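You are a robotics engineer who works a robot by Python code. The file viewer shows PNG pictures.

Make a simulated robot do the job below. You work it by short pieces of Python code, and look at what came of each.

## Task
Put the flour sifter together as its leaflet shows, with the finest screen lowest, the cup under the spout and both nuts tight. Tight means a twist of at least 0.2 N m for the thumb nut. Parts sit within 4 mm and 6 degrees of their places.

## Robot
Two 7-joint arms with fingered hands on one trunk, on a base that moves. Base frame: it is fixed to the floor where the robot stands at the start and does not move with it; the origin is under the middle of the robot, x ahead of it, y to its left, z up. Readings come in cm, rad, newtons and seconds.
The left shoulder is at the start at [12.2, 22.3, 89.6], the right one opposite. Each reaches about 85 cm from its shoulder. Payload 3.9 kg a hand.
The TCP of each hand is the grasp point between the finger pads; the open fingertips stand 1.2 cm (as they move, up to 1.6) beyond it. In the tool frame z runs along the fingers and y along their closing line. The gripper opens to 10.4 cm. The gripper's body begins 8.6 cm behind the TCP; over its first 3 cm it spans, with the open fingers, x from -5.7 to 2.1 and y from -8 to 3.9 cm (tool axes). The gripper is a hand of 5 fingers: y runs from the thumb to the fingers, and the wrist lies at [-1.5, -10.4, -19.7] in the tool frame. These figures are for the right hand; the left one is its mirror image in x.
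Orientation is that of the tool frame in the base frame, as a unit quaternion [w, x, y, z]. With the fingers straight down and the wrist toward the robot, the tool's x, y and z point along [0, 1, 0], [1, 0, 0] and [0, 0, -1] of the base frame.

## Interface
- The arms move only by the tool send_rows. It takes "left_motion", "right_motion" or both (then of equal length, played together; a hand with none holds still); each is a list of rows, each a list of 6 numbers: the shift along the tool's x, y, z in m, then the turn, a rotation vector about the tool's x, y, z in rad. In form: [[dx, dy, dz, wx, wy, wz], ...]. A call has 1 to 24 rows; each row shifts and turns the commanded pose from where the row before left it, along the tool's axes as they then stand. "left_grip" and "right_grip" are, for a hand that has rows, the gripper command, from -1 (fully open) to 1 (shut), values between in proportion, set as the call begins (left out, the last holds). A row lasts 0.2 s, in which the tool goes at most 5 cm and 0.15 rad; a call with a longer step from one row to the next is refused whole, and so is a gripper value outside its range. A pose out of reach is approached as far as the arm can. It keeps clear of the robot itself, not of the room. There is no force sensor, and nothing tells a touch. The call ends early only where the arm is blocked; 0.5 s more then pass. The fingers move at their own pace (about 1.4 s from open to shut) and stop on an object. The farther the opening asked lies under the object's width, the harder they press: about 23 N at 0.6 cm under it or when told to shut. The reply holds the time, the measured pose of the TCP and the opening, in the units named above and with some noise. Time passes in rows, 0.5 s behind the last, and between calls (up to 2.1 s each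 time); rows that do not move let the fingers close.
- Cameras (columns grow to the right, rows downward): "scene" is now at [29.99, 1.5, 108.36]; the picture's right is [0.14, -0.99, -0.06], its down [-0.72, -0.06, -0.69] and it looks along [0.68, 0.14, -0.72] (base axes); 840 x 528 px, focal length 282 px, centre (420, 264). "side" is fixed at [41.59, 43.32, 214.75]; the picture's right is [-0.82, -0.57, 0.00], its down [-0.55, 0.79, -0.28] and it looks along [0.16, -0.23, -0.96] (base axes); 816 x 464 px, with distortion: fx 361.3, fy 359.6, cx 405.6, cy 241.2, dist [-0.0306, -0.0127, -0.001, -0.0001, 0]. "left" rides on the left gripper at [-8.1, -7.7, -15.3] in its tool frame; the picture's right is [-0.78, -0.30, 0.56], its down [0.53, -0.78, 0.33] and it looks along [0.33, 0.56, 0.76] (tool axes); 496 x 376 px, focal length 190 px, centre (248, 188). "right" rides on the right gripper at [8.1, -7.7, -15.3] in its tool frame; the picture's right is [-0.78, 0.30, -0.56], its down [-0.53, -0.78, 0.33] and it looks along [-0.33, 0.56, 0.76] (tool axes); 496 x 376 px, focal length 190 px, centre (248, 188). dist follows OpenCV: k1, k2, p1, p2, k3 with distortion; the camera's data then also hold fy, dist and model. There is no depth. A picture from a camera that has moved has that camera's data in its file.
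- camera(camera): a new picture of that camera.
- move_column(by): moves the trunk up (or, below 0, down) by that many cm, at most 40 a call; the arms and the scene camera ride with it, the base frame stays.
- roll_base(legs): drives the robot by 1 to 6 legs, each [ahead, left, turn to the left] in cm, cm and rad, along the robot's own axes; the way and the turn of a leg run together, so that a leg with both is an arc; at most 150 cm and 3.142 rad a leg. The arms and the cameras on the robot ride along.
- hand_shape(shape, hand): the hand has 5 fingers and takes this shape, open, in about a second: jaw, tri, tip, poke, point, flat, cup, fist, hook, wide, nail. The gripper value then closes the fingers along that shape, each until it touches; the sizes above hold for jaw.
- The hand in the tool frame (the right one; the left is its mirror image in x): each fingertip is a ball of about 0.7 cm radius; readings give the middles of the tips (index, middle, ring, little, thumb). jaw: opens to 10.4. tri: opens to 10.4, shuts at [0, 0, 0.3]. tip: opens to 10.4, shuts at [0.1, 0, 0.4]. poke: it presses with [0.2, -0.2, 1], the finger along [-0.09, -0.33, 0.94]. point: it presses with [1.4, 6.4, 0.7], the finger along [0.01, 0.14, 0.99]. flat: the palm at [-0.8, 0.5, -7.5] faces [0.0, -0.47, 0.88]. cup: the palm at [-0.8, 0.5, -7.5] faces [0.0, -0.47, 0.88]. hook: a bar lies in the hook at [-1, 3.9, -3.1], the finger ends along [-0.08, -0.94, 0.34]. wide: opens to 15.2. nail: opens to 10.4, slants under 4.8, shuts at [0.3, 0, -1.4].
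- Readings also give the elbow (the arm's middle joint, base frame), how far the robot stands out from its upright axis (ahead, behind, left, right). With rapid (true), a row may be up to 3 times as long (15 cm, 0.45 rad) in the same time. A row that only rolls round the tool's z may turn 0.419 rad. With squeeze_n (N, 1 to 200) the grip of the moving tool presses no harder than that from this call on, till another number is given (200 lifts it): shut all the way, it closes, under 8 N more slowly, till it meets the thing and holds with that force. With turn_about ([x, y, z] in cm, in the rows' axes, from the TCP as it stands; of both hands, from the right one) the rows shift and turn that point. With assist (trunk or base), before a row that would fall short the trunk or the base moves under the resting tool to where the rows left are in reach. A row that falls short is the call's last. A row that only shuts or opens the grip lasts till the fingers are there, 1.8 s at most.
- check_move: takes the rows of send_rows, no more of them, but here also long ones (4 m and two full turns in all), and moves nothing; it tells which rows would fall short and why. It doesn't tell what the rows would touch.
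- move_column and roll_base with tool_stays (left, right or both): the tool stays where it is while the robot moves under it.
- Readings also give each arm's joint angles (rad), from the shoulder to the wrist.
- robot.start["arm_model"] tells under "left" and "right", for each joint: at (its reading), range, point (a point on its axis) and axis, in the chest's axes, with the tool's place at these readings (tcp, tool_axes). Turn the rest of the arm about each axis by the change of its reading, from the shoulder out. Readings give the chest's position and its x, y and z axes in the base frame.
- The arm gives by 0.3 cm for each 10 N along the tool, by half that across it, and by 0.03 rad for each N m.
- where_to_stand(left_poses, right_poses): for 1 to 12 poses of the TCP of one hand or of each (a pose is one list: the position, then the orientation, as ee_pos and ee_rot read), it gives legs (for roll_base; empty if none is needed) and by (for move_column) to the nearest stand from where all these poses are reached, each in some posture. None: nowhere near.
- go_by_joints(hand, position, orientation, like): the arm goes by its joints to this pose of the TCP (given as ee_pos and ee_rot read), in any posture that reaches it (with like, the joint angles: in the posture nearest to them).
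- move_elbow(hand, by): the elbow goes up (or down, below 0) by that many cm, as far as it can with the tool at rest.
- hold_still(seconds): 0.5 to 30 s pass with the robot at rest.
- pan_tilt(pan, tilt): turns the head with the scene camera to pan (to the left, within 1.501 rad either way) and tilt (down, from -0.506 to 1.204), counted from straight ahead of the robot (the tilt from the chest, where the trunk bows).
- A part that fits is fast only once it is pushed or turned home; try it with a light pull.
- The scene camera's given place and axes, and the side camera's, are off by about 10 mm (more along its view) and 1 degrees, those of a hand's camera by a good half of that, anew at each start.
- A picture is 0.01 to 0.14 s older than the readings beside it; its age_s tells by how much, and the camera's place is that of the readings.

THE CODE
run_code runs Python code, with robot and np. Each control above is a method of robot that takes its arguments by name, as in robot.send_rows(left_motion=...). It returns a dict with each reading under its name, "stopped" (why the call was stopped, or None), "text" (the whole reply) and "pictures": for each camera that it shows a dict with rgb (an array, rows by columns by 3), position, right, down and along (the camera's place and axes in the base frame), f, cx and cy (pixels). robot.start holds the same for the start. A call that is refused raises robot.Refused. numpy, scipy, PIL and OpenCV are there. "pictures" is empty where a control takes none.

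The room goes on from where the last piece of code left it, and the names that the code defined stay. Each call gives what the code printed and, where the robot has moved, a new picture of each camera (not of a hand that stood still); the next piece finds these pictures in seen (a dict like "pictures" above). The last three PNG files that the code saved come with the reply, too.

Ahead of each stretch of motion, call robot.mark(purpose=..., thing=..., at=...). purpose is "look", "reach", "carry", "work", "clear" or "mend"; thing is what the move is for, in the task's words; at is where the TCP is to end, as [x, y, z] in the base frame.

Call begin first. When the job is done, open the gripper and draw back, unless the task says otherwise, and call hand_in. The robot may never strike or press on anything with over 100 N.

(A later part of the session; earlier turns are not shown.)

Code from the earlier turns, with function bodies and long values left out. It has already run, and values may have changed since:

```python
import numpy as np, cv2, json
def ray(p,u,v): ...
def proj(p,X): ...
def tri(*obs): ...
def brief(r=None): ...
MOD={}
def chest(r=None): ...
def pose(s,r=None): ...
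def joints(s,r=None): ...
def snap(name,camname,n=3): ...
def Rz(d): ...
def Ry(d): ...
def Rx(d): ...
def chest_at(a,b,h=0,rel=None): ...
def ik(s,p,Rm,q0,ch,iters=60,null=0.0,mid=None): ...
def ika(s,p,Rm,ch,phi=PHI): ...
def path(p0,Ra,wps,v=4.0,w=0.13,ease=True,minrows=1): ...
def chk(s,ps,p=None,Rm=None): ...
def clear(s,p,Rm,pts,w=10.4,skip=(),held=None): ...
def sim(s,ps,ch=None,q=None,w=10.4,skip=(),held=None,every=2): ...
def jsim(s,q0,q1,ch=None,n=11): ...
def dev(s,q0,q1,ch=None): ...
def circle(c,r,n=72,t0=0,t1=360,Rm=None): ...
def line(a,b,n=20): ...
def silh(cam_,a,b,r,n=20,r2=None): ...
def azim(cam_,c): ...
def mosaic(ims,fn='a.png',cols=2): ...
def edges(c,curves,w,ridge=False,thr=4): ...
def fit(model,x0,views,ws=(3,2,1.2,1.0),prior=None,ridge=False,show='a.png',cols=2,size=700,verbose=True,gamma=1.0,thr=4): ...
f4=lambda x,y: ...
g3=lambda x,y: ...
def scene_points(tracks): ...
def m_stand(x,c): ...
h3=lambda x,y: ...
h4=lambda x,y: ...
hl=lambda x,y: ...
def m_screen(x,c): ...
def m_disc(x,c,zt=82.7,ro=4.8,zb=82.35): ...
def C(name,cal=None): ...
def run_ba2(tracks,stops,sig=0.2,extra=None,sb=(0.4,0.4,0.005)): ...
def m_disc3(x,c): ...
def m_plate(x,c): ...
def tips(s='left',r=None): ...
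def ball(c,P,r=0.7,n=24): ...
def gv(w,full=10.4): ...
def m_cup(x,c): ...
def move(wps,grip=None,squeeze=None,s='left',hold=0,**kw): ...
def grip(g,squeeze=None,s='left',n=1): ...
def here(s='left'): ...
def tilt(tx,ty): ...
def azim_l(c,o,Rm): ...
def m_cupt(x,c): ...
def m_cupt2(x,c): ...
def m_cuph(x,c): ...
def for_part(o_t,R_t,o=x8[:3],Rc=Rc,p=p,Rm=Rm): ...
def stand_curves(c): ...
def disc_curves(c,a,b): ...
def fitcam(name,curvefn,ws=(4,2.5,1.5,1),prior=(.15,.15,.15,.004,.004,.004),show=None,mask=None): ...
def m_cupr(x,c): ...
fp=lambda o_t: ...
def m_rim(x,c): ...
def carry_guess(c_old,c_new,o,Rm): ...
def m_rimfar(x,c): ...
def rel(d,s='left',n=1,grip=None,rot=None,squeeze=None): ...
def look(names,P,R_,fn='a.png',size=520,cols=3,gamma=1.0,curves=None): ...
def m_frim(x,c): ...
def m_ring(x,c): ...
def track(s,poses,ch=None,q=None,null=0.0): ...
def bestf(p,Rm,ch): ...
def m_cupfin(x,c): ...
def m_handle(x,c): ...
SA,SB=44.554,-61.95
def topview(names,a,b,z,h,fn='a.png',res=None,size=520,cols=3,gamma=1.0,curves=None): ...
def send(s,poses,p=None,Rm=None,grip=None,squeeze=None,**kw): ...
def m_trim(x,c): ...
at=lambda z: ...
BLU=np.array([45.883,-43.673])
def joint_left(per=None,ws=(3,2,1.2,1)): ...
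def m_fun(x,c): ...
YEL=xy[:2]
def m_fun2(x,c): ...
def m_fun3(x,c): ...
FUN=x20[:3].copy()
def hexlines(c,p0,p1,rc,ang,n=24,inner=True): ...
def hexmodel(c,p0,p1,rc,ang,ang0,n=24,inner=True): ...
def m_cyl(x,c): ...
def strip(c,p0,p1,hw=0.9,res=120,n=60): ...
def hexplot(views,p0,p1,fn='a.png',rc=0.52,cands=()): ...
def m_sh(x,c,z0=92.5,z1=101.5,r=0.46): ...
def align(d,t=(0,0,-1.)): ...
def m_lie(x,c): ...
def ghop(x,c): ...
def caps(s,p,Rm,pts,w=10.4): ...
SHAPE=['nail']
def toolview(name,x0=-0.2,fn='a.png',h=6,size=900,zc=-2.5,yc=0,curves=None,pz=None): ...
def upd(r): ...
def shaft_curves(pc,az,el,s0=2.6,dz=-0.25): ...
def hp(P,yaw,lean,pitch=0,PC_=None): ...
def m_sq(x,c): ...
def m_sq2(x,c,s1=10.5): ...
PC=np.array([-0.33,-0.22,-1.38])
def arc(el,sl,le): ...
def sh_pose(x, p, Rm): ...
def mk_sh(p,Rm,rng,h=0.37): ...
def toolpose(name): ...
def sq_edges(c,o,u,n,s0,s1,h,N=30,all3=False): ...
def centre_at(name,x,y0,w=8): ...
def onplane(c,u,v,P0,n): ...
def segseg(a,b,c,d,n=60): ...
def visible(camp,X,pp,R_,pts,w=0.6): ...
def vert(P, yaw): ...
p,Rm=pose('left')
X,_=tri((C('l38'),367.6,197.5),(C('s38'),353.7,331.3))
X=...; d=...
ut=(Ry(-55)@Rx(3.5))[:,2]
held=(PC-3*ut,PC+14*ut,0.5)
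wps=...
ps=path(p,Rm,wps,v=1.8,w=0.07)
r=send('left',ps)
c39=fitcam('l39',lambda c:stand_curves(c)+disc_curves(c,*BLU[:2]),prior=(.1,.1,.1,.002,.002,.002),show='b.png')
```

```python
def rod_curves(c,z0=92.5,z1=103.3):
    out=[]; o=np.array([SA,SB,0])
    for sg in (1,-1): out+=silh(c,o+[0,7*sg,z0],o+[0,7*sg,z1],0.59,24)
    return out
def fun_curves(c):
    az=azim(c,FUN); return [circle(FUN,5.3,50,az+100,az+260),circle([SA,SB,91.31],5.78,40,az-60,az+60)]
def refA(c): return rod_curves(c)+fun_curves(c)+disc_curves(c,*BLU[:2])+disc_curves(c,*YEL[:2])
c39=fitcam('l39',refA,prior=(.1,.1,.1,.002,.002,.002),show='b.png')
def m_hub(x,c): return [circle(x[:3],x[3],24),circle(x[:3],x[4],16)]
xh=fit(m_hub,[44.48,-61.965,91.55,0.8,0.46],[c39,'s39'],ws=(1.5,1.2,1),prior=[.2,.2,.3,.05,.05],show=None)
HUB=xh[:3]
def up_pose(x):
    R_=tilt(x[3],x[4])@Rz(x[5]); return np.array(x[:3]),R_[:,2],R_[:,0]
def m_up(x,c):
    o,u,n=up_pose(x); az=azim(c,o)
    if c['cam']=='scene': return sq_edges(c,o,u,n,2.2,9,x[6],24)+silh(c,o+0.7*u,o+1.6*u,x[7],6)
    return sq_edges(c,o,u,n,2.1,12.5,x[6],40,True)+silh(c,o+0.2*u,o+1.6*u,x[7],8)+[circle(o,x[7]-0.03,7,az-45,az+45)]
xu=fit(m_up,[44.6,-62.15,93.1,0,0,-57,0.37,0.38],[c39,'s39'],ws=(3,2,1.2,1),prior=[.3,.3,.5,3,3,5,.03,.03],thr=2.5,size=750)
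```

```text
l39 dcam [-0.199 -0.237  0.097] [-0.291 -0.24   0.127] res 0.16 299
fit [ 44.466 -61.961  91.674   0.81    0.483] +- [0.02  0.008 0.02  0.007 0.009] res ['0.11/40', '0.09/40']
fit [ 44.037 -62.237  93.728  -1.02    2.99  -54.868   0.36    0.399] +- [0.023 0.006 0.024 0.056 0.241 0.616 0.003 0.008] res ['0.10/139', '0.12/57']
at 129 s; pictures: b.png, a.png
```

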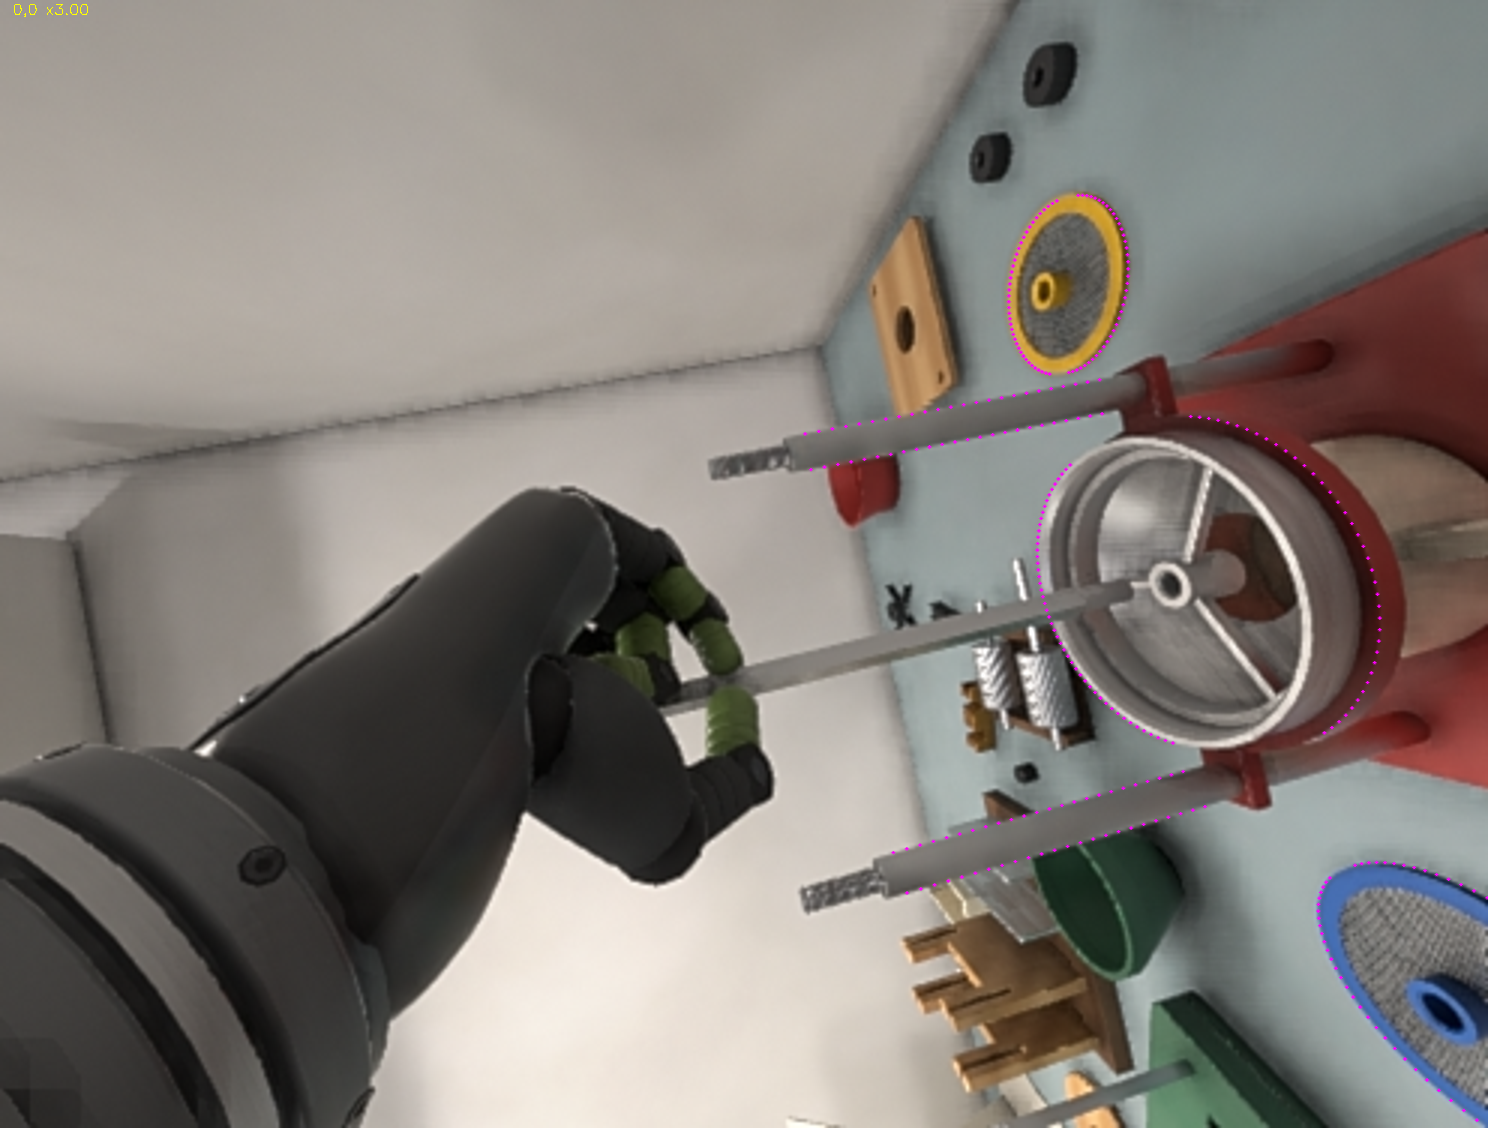

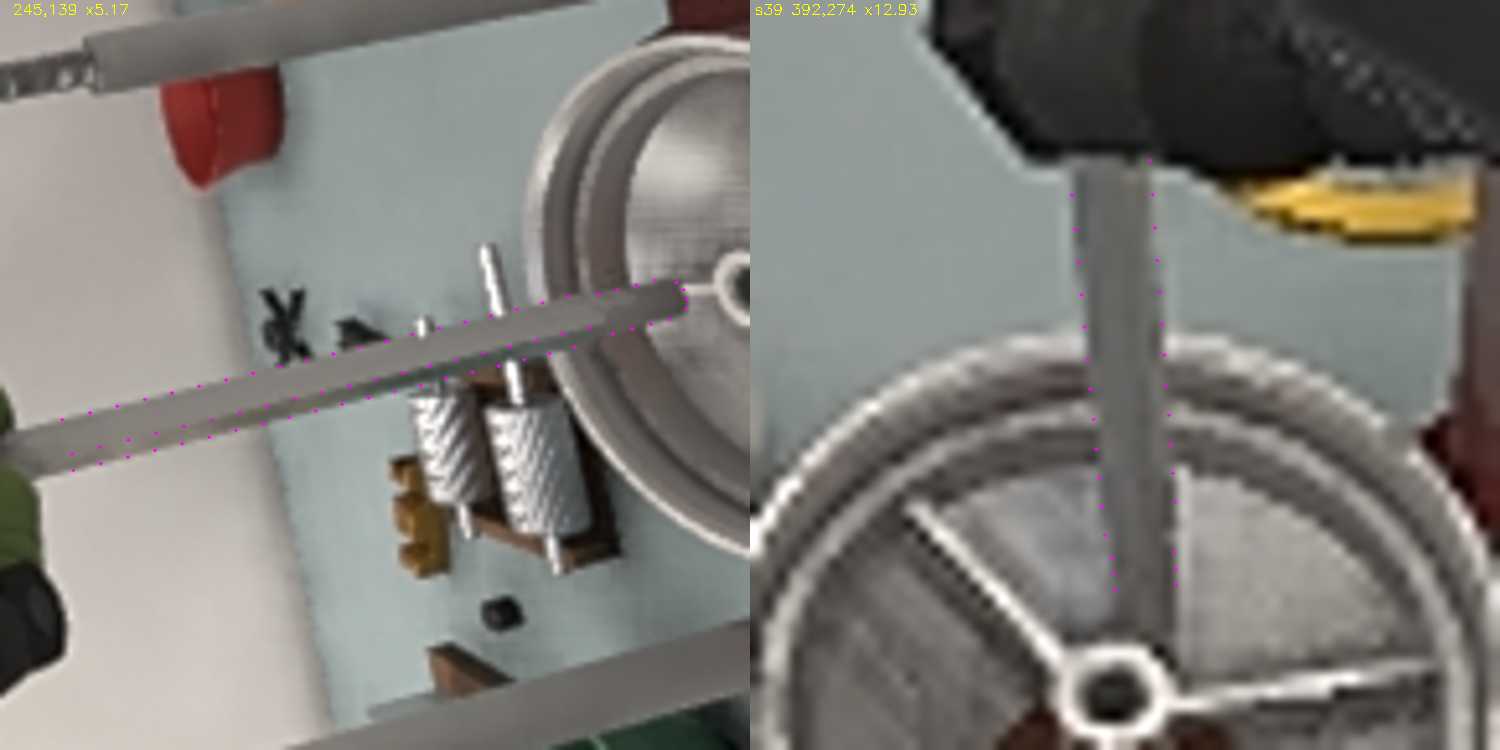

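```python
def place(o_now,R_now,o_t,R_t,p=None,Rm=None):
    if p is None: p,Rm=pose('left')
    D=R_t@R_now.T; return np.array(o_t,float)+D@(p-np.array(o_now,float)),D@Rm
p,Rm=pose('left')
Rn=tilt(xu[3],xu[4])@Rz(xu[5])
pp,R_=place(xu[:3],Rn,HUB+[0,0,0.5],Rz(xu[5]-6))
ps=path(p,Rm,[(pp,R_)],v=0.7,w=0.035); sim('left',ps,w=0.6,every=1); print(chk('left',ps))
r=send('left',ps); brief()
snap('l40','left'); snap('s40','scene')
c40=fitcam('l40',refA,prior=(.1,.1,.1,.002,.002,.002))
xh=fit(m_hub,list(HUB)+[0.8,0.48],[c40,'s40'],ws=(1.5,1.2,1),prior=[.1,.1,.1,.02,.02],show=None)
xu=fit(m_up,list(HUB+[0,0,0.5])+[0,0,-61,0.36,0.4],[c40,'s40'],ws=(3,2,1.2,1),prior=[.3,.3,.5,3,3,5,.01,.01],thr=2.5,size=750)
look([c40,'s40'],HUB+[0,0,0.5],2.5,'b.png',size=700)
```

```text
0 [ 46. -61. 107.] [ 2.15 -0.1  -1.83  1.99 -1.94  1.98 -1.87]  el [ 49. -44. 131.] 2.4 index-rodR
1 [ 46. -61. 106.] [ 2.15 -0.1  -1.84  2.   -1.96  1.98 -1.87]  el [ 49. -44. 131.] 2.2 index-rodR
2 [ 46. -62. 106.] [ 2.14 -0.11 -1.85  2.02 -1.98  1.97 -1.87]  el [ 49. -44. 131.] 2.1 index-rodR
3 [ 46. -62. 106.] [ 2.14 -0.11 -1.87  2.04 -2.    1.96 -1.87]  el [ 49. -44. 131.] 2.0 index-rodR
4 [ 46. -62. 105.] [ 2.14 -0.12 -1.87  2.05 -2.01  1.96 -1.87]  el [ 49. -44. 131.] 2.0 index-rodR
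every row is in reach
t 130.5 robot a,b [ 14.43  -38.436] h -0.334 trunk [-27.0, 12.2] out [41.9, 38.5, 28.2, 40.6] head [-0.002, 0.749]
  left T [ 45.618 -61.621 105.3  ] w 0.29 nail q [2.112, -0.11, -1.847, 2.053, -2.025, 2.0, -1.873] elbowT [ 49.454 -44.791 129.93 ]
  right T [ -6.536 -59.56   34.52 ] w 10.37 jaw q [-0.234, 0.372, -0.635, 0.749, 0.433, -0.478, 0.571] elbowT [ -9.159 -61.871  84.98 ]
l40 dcam [-0.184 -0.239  0.093] [-0.3   -0.091  0.103] res 0.13 267
fit [ 44.464 -61.965  91.67    0.799   0.504] +- [0.021 0.008 0.019 0.007 0.009] res ['0.07/30', '0.14/37']
fit [ 44.259 -61.909  92.064  -0.012   1.067 -59.765   0.362   0.391] +- [0.029 0.006 0.026 0.054 0.474 0.647 0.003 0.006] res ['0.08/136', '0.06/38']
at 130 s; pictures: scene, left, side, a.png, b.png
```

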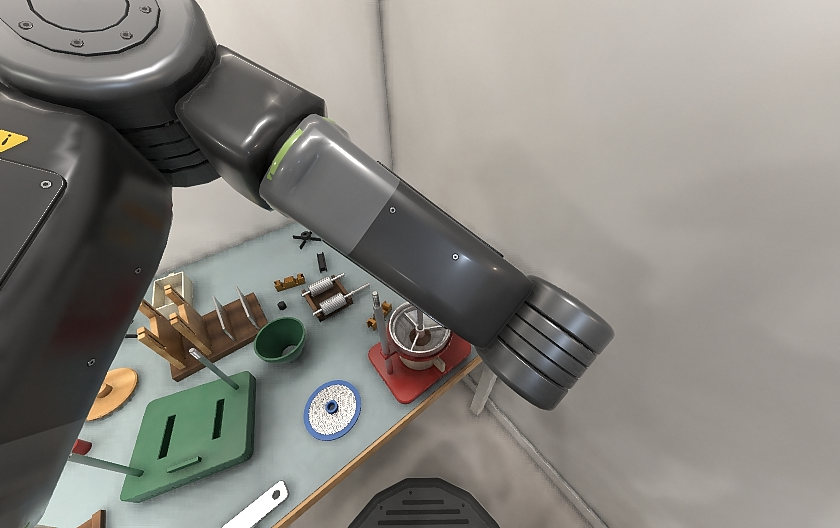

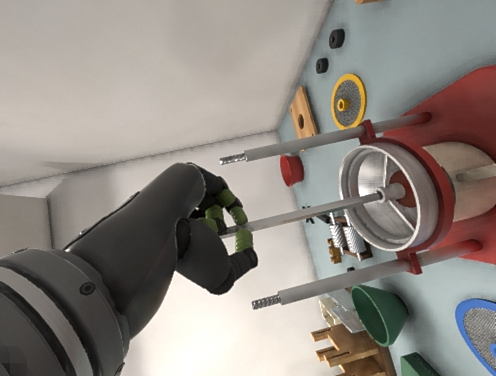

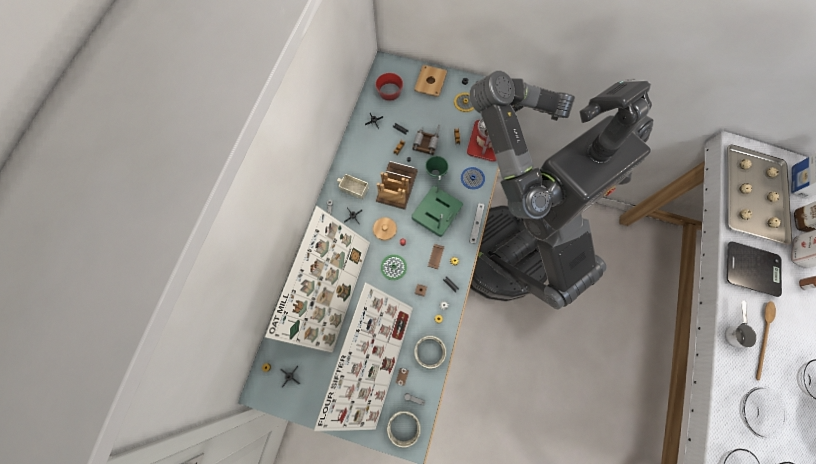

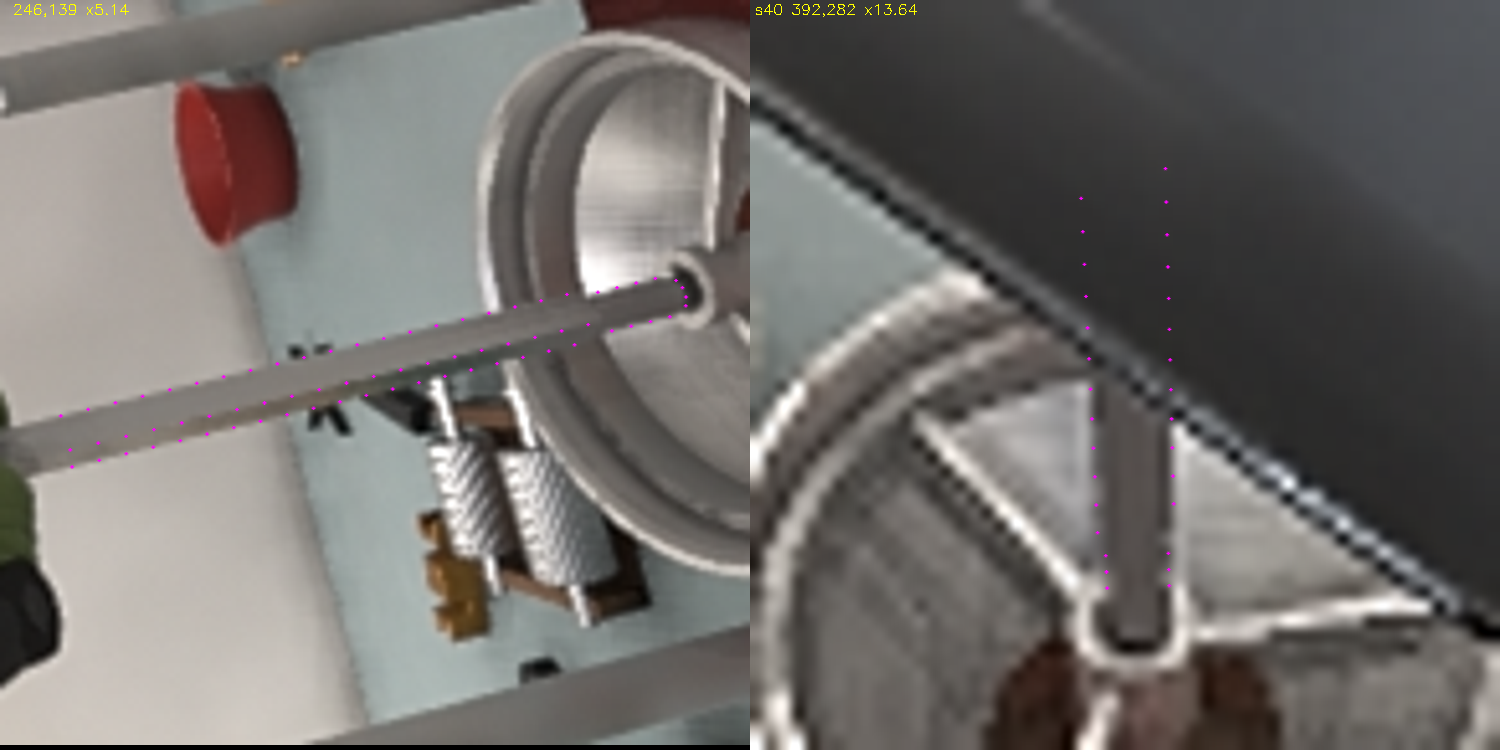

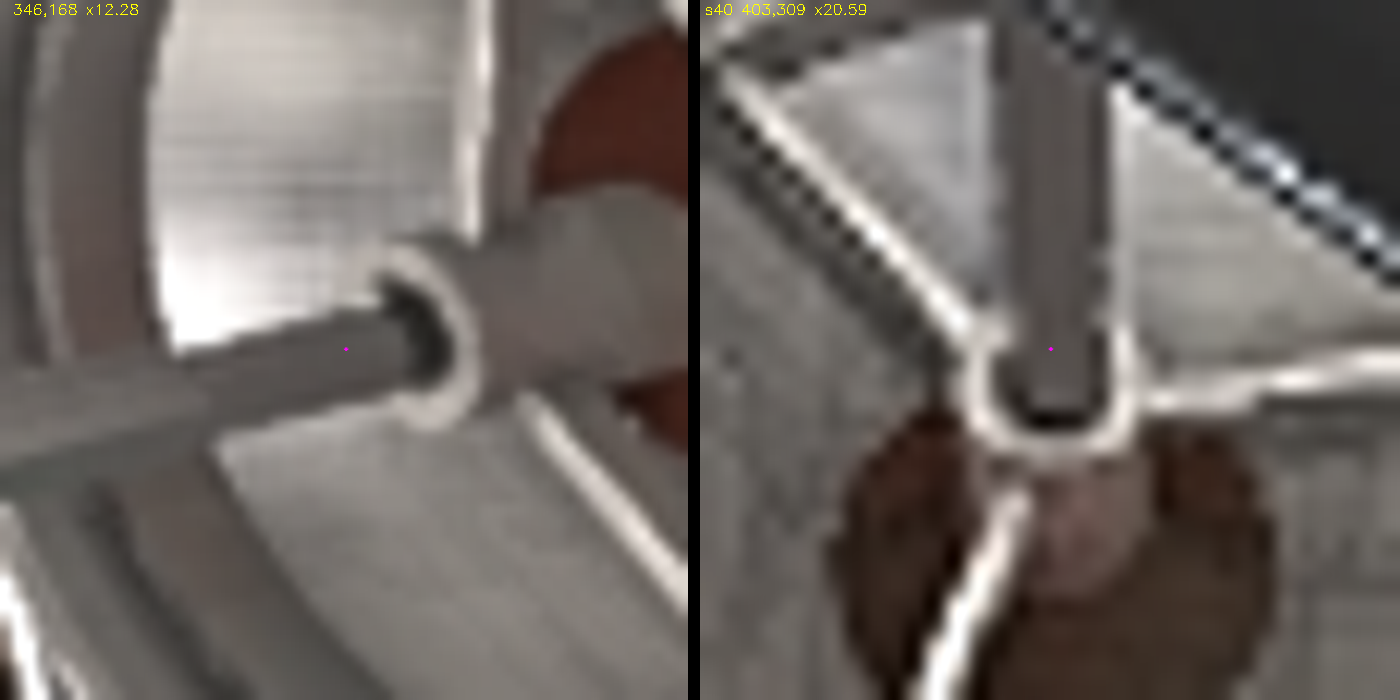

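```python
p,Rm=pose('left'); d=np.array([0.2,-0.055,0])
ps=[(p+d,Rm),(p+d+[0,0,-0.2],Rm),(p+d+[0,0,-0.6],Rm),(p+d+[0,0,-1.1],Rm)]
r=send('left',ps); brief()
snap('l41','left'); snap('s41','scene')
c41=fitcam('l41',refA,prior=(.1,.1,.1,.002,.002,.002))
look([c41,'s41'],HUB+[0,0,0.5],2.5,'b.png',size=700)
```

```text
t 131.5 robot a,b [ 14.43  -38.436] h -0.334 trunk [-27.0, 12.2] out [42.1, 38.5, 28.2, 40.7] head [-0.002, 0.749]
  left T [ 45.782 -61.602 104.2  ] w 0.29 nail q [2.084, -0.113, -1.862, 2.054, -2.049, 2.007, -1.862] elbowT [ 49.909 -44.943 129.04 ]
  right T [ -6.539 -59.57   34.51 ] w 10.37 jaw q [-0.237, 0.375, -0.634, 0.759, 0.429, -0.483, 0.574] elbowT [ -9.671 -62.08   85.29 ]
l41 dcam [-0.177 -0.202  0.221] [-0.295 -0.034  0.213] res 0.14 269
at 132 s; pictures: scene, left, side, b.png
```

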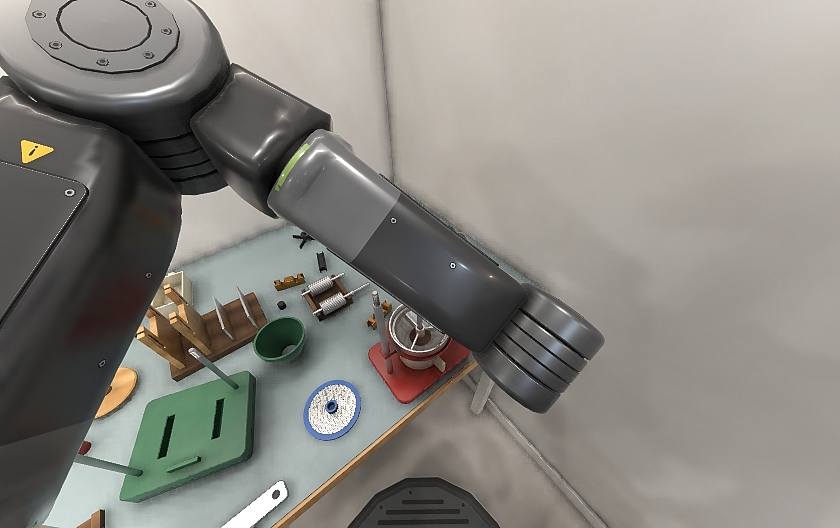

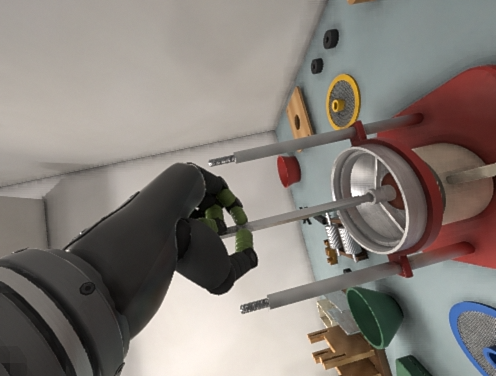

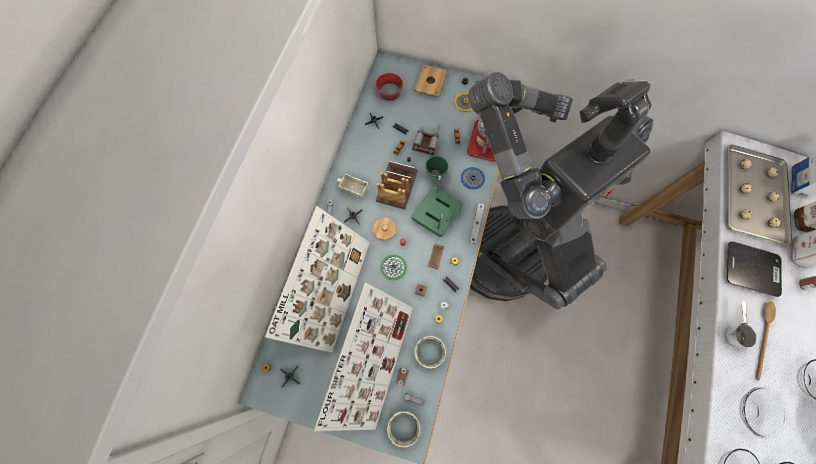

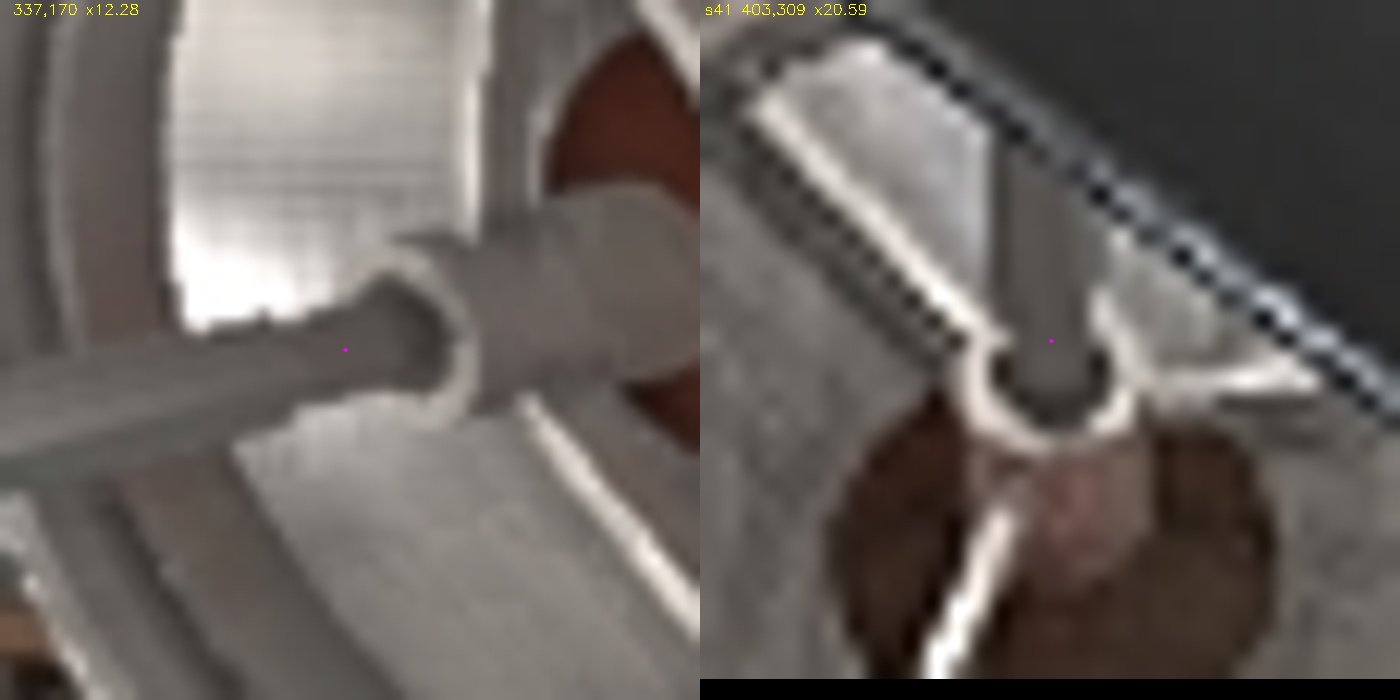

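```python
p,Rm=pose('left')
def about(p,Rm,deg,dz=0,o=None):
    o=np.r_[(HUB if o is None else o)[:2],0]; Z=Rz(deg); return o+Z@(p-o)+[0,0,dz],Z@Rm
ps=[about(p,Rm,d,z) for d,z in((-3,-0.25),(-8,-0.5),(-14,-0.7),(-20,-0.85),(-26,-0.95),(-30.4,-1.0))]
sim('left',ps,w=0.6,every=1); print(chk('left',ps))
q,e,pts=track('left',ps)[-1]; print([('%.2f'%x[0],x[1],x[2]) for x in clear('left',*ps[-1],pts,3)[:4]])
```

```text
0 [ 46. -62. 104.] [ 2.08 -0.1  -1.88  2.08 -2.09  1.97 -1.88]  el [ 50. -44. 129.] 1.9 index-rodR
1 [ 46. -62. 104.] [ 2.09 -0.07 -1.89  2.14 -2.15  1.92 -1.9 ]  el [ 50. -44. 129.] 2.1 index-rodR
2 [ 46. -62. 104.] [ 2.11 -0.04 -1.91  2.21 -2.22  1.86 -1.93]  el [ 51. -43. 130.] 2.5 index-rodR
3 [ 46. -62. 103.] [ 2.12  0.01 -1.93  2.27 -2.3   1.79 -1.96]  el [ 52. -42. 130.] 2.8 little-rodR
4 [ 46. -62. 103.] [ 2.13  0.05 -1.95  2.33 -2.38  1.71 -1.99]  el [ 53. -40. 131.] 3.0 little-rodR
5 [ 46. -62. 103.] [ 2.14  0.09 -1.98  2.37 -2.45  1.65 -2.02]  el [ 53. -39. 131.] 3.1 little-rodR
every row is in reach
[('3.10', 'little', 'rodR'), ('3.16', 'index', 'rodR'), ('3.27', 'thumb', 'rodL'), ('3.33', 'wrist', 'rodL')]
at 132 s; pictures: scene, side
```

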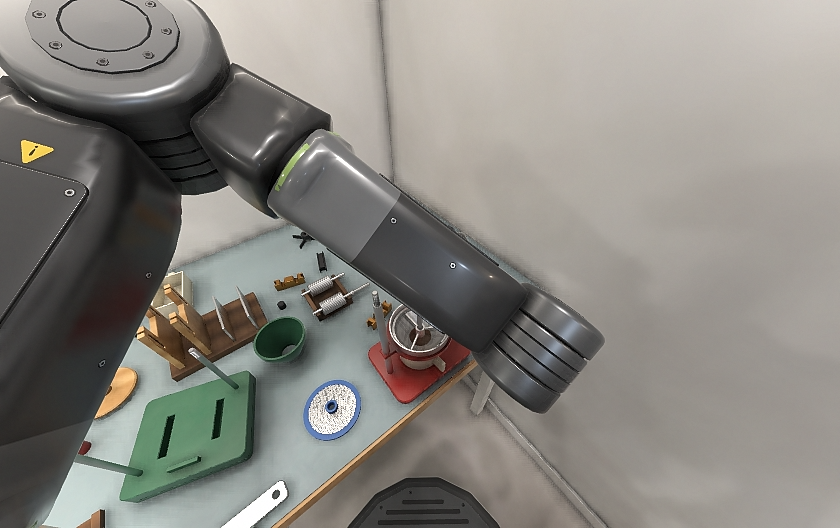

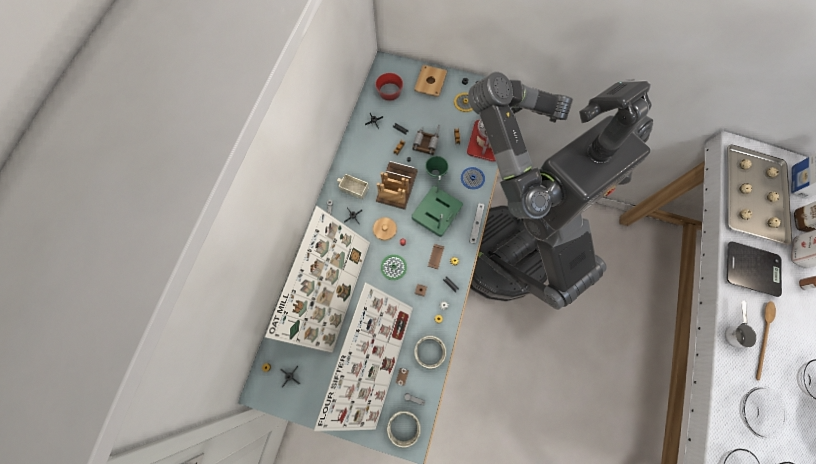

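```python
r=send('left',ps); brief(); print(r['left_fingertips'])
snap('l42','left'); snap('s42','scene')
c42=fitcam('l42',lambda c:rod_curves(c)+fun_curves(c)+disc_curves(c,*YEL[:2]),prior=(.1,.1,.1,.002,.002,.002))
def m_up2(x,c):
    o,u,n=up_pose(x); return sq_edges(c,o,u,n,0.3,10.5,0.362,40,True)
x=fit(m_up2,list(HUB)+[0,0,-90],[c42],ws=(3,2,1.2,1),prior=[.03,.03,.01,1,1,5],thr=2.5,size=750)
look([c42],HUB+[0,0,0.5],2.5,'b.png',size=700)
```

```text
t 133.4 robot a,b [ 14.43  -38.436] h -0.334 trunk [-27.0, 12.2] out [40.5, 38.5, 31.4, 40.6] head [-0.002, 0.749]
  left T [ 45.846 -62.266 103.39 ] w 0.22 nail q [2.142, 0.096, -1.965, 2.374, -2.442, 1.66, -2.026] elbowT [ 53.719 -39.128 130.76 ]
  right T [ -6.549 -59.566  34.53 ] w 10.37 jaw q [-0.234, 0.375, -0.637, 0.752, 0.435, -0.48, 0.571] elbowT [ -9.681 -62.013  85.12 ]
[[-0.39, 0.59, -1.31], [0.94, -0.33, -5.49], [2.57, -0.45, -6.19], [3.55, -0.77, -6.8], [-0.21, -1.16, -1.49]]
l42 dcam [ 0.327 -0.223  0.291] [-0.285 -0.318  0.151] res 0.21 197
fit [ 44.473 -61.953  91.674   0.081   0.38  -92.212] +- [0.027 0.014 0.01  0.364 0.722 0.685] res ['0.10/107']
at 133 s; pictures: scene, left, side, a.png, b.png
```

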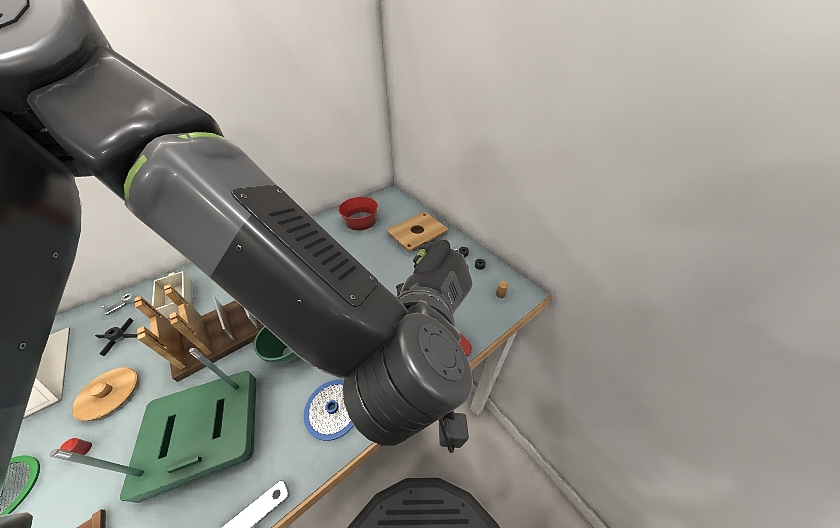

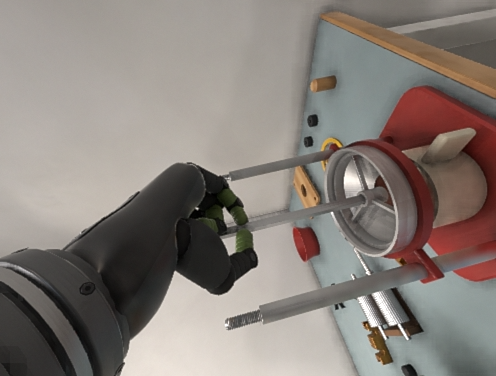

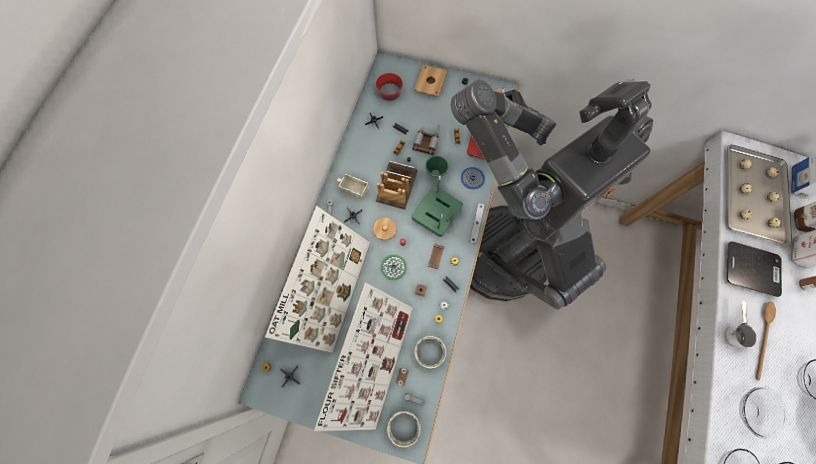

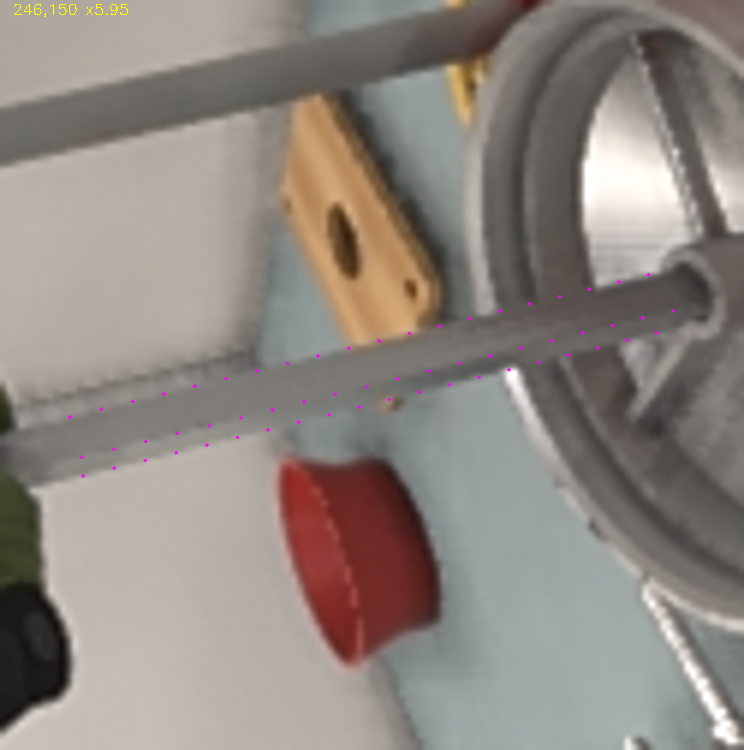

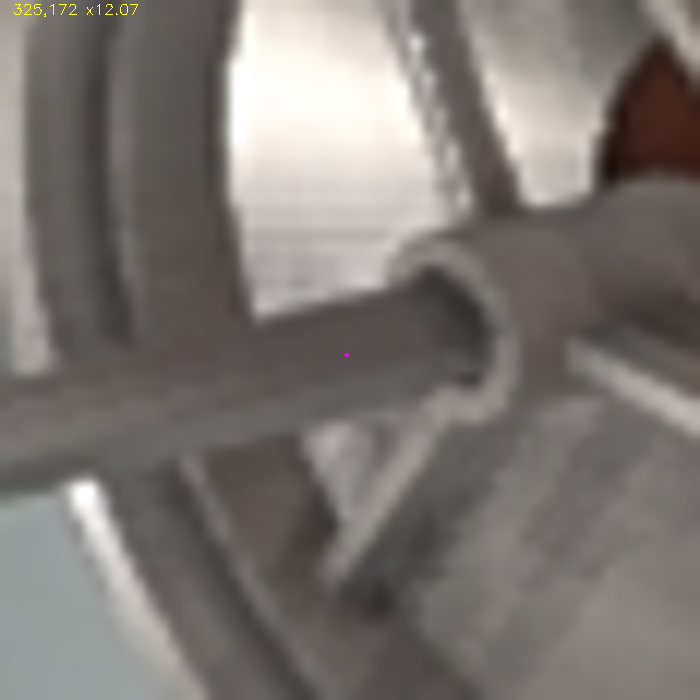

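```python
SHAPE[0]='tip'
PT=np.array([-0.1,0,0.35])
ch0=chest(); print(ch0)
def chz(dz,a=None,b=None,h=None):
    c=chest() if a is None else chest_at(a,b,h); return c[0]+[0,0,dz],c[1]
def opts(pp,R_,ch,w=1.9):
    Q,el,mg=ika('left',pp,R_,ch); ok=Q[:,5]>0 if len(Q) else []
    if not len(Q) or not ok.any(): return None
    i=np.argmax(np.where(ok,mg,-1)); q,e,pts=ik('left',pp,R_,Q[i],ch); return round(float(mg[i]),2),Q[i].round(2),el[i].round(0),'%.1f %s-%s'%clear('left',pp,R_,pts,w)[0]
for dz in (0,6,11):
    print('dz',dz)
    for yaw in (-30,-45,-60,-75): print('  pick',yaw,opts(*hp([BLU[0],BLU[1],83.2],yaw,30,0,PT),chz(dz)))
    for z in (108.5,93): print('  place',z,opts(*hp([HUB[0],HUB[1],z],-92,30,0,PT),chz(dz)))
```

```text
(array([ 13.092, -37.865, 115.5  ]), array([[ 0.79 ,  0.612,  0.042],
       [-0.611,  0.791, -0.034],
       [-0.054,  0.001,  0.999]]))
dz 0
  pick -30 None
  pick -45 (0.01, array([-0.11, -0.38,  0.48,  2.51, -2.6 ,  1.88,  2.86]), array([ 20., -29.,  85.]), '1.8 palmL-ghopper')
  pick -60 (0.12, array([-0.23,  0.65,  0.02,  2.4 , -2.09,  1.24, -2.85]), array([38., -3., 90.]), '0.4 upper-table')
  pick -75 (0.2, array([-0.95,  2.32,  0.12,  2.28,  1.64,  0.26,  0.38]), array([ 60., -16., 126.]), '-1.7 fore-grodR')
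  place 108.5 (0.36, array([ 1.17,  0.38, -0.61,  1.86, -1.59,  1.62, -2.64]), array([ 59., -31., 103.]), '-2.0 upper-grodR')
  place 93 (0.24, array([ 2.06,  0.53, -2.33,  1.9 , -0.4 ,  0.34,  2.73]), array([ 60., -27., 126.]), '1.0 cam-rodL')
dz 6
  pick -30 (0.08, array([-0.5 ,  0.02,  0.12,  2.43, -2.66,  1.17, -2.91]), array([ 18., -12.,  92.]), '3.6 palmL-ghopper')
  pick -45 (0.16, array([-0.42,  0.44,  0.01,  2.36, -2.4 ,  1.08, -2.82]), array([29., -4., 94.]), '1.8 palmL-ghopper')
  pick -60 (0.25, array([-0.19,  1.  , -0.36,  2.26, -2.15,  0.74, -2.72]), array([ 44.,   1., 103.]), '-0.2 fore-grodL')
  pick -75 (0.22, array([ 1.5 ,  1.19, -2.27,  2.15, -1.78,  0.15, -2.78]), array([ 59.,  -7., 118.]), '-1.7 fore-grodR')
  place 108.5 (0.28, array([ 1.11,  0.51, -0.77,  1.91, -1.58,  1.43, -2.72]), array([ 60., -27., 108.]), '4.0 upper-grodR')
  place 93 (0.23, array([ 1.9 ,  0.51, -2.33,  1.84, -0.42,  0.27,  2.64]), array([ 61., -28., 128.]), '1.0 cam-rodL')
dz 11
  pick -30 (0.2, array([ 1.14,  1.06, -2.28,  2.28,  2.67,  0.94, -0.61]), array([ 58.,  -9., 117.]), '3.6 palmL-ghopper')
  pick -45 (0.3, array([-0.41,  0.66, -0.2 ,  2.21, -2.46,  0.77, -2.67]), array([ 34.,  -1., 102.]), '1.8 palmL-ghopper')
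  pick -60 (0.39, array([ 0.1 ,  1.13, -0.85,  2.12, -2.29,  0.44, -2.53]), array([ 49.,  -1., 111.]), '0.4 fore-grodL')
  pick -75 (0.35, array([-0.17,  0.12,  0.2 ,  2.02, -2.19,  1.6 ,  2.66]), array([ 28., -16.,  94.]), '-1.7 fore-grodR')
  place 108.5 (0.22, array([ 2.17,  0.54, -2.32,  1.91, -0.37,  0.41,  2.78]), array([ 59., -26., 140.]), '4.4 thumb-rodL')
  place 93 (0.25, array([ 1.71,  0.53, -2.25,  1.77, -0.67,  0.27,  2.75]), array([ 62., -28., 128.]), '1.0 cam-rodL')
at 133 s; pictures: none, as the robot has not moved
```

```python
LO,HI=MOD['left']['rng'].T
def run(wps,ch,q,p0,R0_,w=1.9,skip=(),held=None,v=4,wr=0.13):
    ps=path(p0,R0_,wps,v=v,w=wr); tk=track('left',ps,ch,q); Q=np.array([t[0] for t in tk]); err=max(t[1] for t in tk)
    mg=np.minimum(Q-LO,HI-Q).min(0); cl=min(clear('left',pp,R_,t[2],w,skip,held)[0] for (pp,R_),t in zip(ps,tk))
    dq=np.abs(np.diff(np.vstack([q,Q]),axis=0)).max()
    return Q[-1],ps[-1],'n%d err%.3f mg%.2f(j%d) q6 %.2f..%.2f dq%.2f cl %.1f %s-%s qend %s el %s'%(len(ps),err,mg.min(),mg.argmin()+1,Q[:,5].min(),Q[:,5].max(),dq,cl[0],cl[1],cl[2],Q[-1].round(2),tk[-1][2][3].round(0))
p,Rm=pose('left'); q0=joints('left')
for dz in (0,6,11):
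  for yaw in (-45,-58):
    ch=chz(dz); q=track('left',[(p,Rm)]*3,ch,q0)[-1][0]; print('dz',dz,'yaw',yaw)
    legs=[[hp([42,-62,106],-90,-55,0,PC),hp([41,-59,111],-85,-40,0,PC),hp([45,-46,104],-65,0,0,PT),hp([BLU[0],BLU[1],90],yaw,25,0,PT),hp([BLU[0],BLU[1],83.2],yaw,30,0,PT)],
          [hp([BLU[0],BLU[1],90],yaw,30,0,PT),hp([46,-45,107],-70,30,0,PT),hp([45,-52,110],-85,30,0,PT),hp([HUB[0],HUB[1],109],-92,30,0,PT)],
          [hp([HUB[0],HUB[1],93],-92,30,0,PT)]]
    pp,R_=p,Rm
    for L in legs:
        q,(pp,R_),s=run(L,ch,q,pp,R_); print('   ',s)
```

```text
dz 0 yaw -45
    n16 err0.335 mg0.00(j3) q6 0.53..1.67 dq0.73 cl 0.7 fore-grodL qend [ 0.67  1.39 -1.35  2.51 -2.86  0.64 -1.53] el [ 53.  -0. 109.]
    n12 err0.100 mg0.00(j3) q6 0.50..0.78 dq1.08 cl 1.5 fore-grodL qend [ 2.11  0.68 -1.87  1.86 -0.77  0.78 -3.  ] el [ 60. -22. 127.]
    n5 err0.000 mg0.00(j7) q6 0.58..0.74 dq0.11 cl 1.0 cam-rodL qend [ 1.73  0.69 -1.89  1.9  -1.12  0.58 -3.  ] el [ 63. -23. 117.]
dz 0 yaw -58
    n16 err0.149 mg0.00(j3) q6 0.35..1.67 dq0.58 cl 0.9 fore-grodL qend [ 1.77  1.32 -2.45  2.41 -2.78  0.35 -1.57] el [ 57.  -3. 115.]
    n12 err0.044 mg0.00(j3) q6 0.37..0.78 dq0.42 cl 1.6 palmL-ghopper qend [ 2.11  0.68 -1.87  1.86 -0.77  0.78 -3.  ] el [ 60. -22. 127.]
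    n5 err0.000 mg0.00(j7) q6 0.58..0.74 dq0.11 cl 1.0 cam-rodL qend [ 1.73  0.69 -1.89  1.9  -1.12  0.58 -3.  ] el [ 63. -23. 117.]
dz 6 yaw -45
    n16 err0.222 mg0.00(j1) q6 0.24..1.72 dq1.19 cl 1.0 index-rodL qend [ 0.03  1.21 -0.8   2.36 -2.86  0.6  -1.78] el [ 49.   1. 108.]
    n12 err0.046 mg0.00(j4) q6 0.63..1.27 dq0.39 cl 1.9 thumb-rodL qend [ 1.26  0.6  -0.96  1.9  -1.48  1.27 -2.72] el [ 61. -25. 112.]
    n5 err0.000 mg0.06(j7) q6 1.05..1.24 dq0.08 cl 1.0 cam-rodL qend [ 0.96  0.63 -1.09  1.84 -1.66  1.05 -2.95] el [ 58. -22. 105.]
dz 6 yaw -58
    n16 err0.265 mg0.00(j3) q6 0.30..1.72 dq0.79 cl 0.9 palmL-ghopper qend [ 1.08  1.3  -1.88  2.27 -2.86  0.34 -1.66] el [ 56.  -3. 115.]
    n12 err0.000 mg0.01(j4) q6 0.36..0.81 dq0.33 cl 1.6 palmL-ghopper qend [ 1.83  0.72 -1.69  1.9  -1.06  0.79 -2.89] el [ 62. -22. 126.]
    n5 err0.000 mg0.00(j7) q6 0.58..0.76 dq0.09 cl 1.0 cam-rodL qend [ 1.49  0.69 -1.78  1.84 -1.3   0.59 -3.  ] el [ 62. -23. 117.]
dz 11 yaw -45
    n16 err0.164 mg0.00(j3) q6 0.53..1.74 dq1.20 cl 1.0 index-rodL qend [-0.1   1.08 -0.72  2.21 -2.86  0.53 -1.93] el [ 46.   0. 110.]
    n12 err0.000 mg0.00(j4) q6 0.57..1.32 dq0.33 cl 1.9 thumb-rodL qend [ 1.05  0.55 -0.85  1.91 -1.62  1.32 -2.78] el [ 59. -25. 112.]
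    n5 err0.077 mg0.00(j7) q6 0.95..1.29 dq0.22 cl 1.0 cam-rodL qend [ 0.89  0.65 -1.14  1.78 -1.7   0.95 -3.  ] el [ 57. -21. 109.]
dz 11 yaw -58
    n16 err0.185 mg0.00(j3) q6 0.30..1.74 dq0.61 cl 0.9 palmL-ghopper qend [ 0.67  1.22 -1.54  2.13 -2.86  0.3  -1.79] el [ 54.  -3. 116.]
    n12 err0.000 mg0.05(j4) q6 0.33..0.88 dq0.31 cl 1.6 palmL-ghopper qend [ 1.52  0.72 -1.47  1.91 -1.31  0.88 -2.83] el [ 62. -22. 124.]
    n5 err0.066 mg0.00(j7) q6 0.63..0.85 dq0.12 cl 1.0 cam-rodL qend [ 1.28  0.7  -1.66  1.78 -1.46  0.63 -3.  ] el [ 61. -22. 117.]
at 133 s; pictures: none, as the robot has not moved
```

```python
import time; t0=time.time()
top=hp([HUB[0],HUB[1],109],-92,30,0,PT); bot=hp([HUB[0],HUB[1],93],-92,30,0,PT)
for st in [(14,-38,-0.65),(6,-38,-0.65),(0,-38,-0.65),(6,-45,-0.3),(0,-45,-0.3),(6,-30,-0.9),(0,-30,-0.65),(8,-48,0),(0,-48,0),(10,-25,-0.65),(5,-20,-0.65)]:
    ch=chz(3,*st); out=[]
    for P in (top,bot,hp([BLU[0],BLU[1],83.2],-55,30,0,PT)):
        Q,el,mg=ika('left',*P,ch); ok=(Q[:,5]>0.3)&(Q[:,4]<0)&(Q[:,6]<0)&((el[:,2]>108)|(el[:,0]<45)) if len(Q) else np.array([False])
        if ok.any(): i=np.argmax(np.where(ok,mg,-1)); out.append('%.2f %s %s'%(mg[i],Q[i].round(1),el[i].round(0)))
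        else: out.append('none')
    print(st); [print('    ',o) for o in out]
print(time.time()-t0)
```

```text
(14, -38, -0.65)
     0.30 [ 1.3  0.5 -0.9  1.9 -1.5  1.4 -2.7] [ 60. -27. 109.]
     0.08 [ 1.3  0.7 -1.4  1.8 -1.5  0.9 -2.9] [ 61. -22. 109.]
     0.16 [-0.3  0.6 -0.   2.4 -2.2  1.1 -2.8] [36. -3. 93.]
(6, -38, -0.65)
     0.07 [ 1.2  0.5 -0.7  1.6 -1.5  1.5 -2.9] [ 52. -27. 108.]
     none
     0.39 [ 0.4  1.3 -0.9  2.1 -1.9  0.5 -2.6] [ 44.  -0. 109.]
(0, -38, -0.65)
     none
     none
     0.10 [ 0.7  1.3 -1.1  1.9 -1.6  0.5 -2.9] [ 40.  -2. 110.]
(6, -45, -0.3)
     none
     none
     none
(0, -45, -0.3)
     none
     none
     none
(6, -30, -0.9)
     0.14 [ 1.2  0.7 -0.7  1.6 -1.5  1.5 -2.9] [ 55. -26. 109.]
     none
     0.32 [-0.2  0.8  0.1  2.2 -2.2  1.  -2.7] [40. -0. 95.]
(0, -30, -0.65)
     none
     none
     0.47 [ 1.3  1.1 -1.8  1.8 -1.7  0.3 -2.5] [ 45.  -2. 113.]
(8, -48, 0)
     none
     none
     none
(0, -48, 0)
     none
     none
     none
(10, -25, -0.65)
     0.04 [ 1.4  0.2 -0.9  1.2 -1.6  1.4 -3. ] [ 53. -25. 112.]
     none
     0.46 [ 0.3  0.7 -0.6  2.1 -2.3  1.  -2.5] [44.  1. 93.]
(5, -20, -0.65)
     none
     none
     0.68 [ 1.3  0.8 -1.7  1.8 -2.2  0.5 -2. ] [ 52.   0. 109.]
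0.07701373100280762
at 133 s; pictures: none, as the robot has not moved
```

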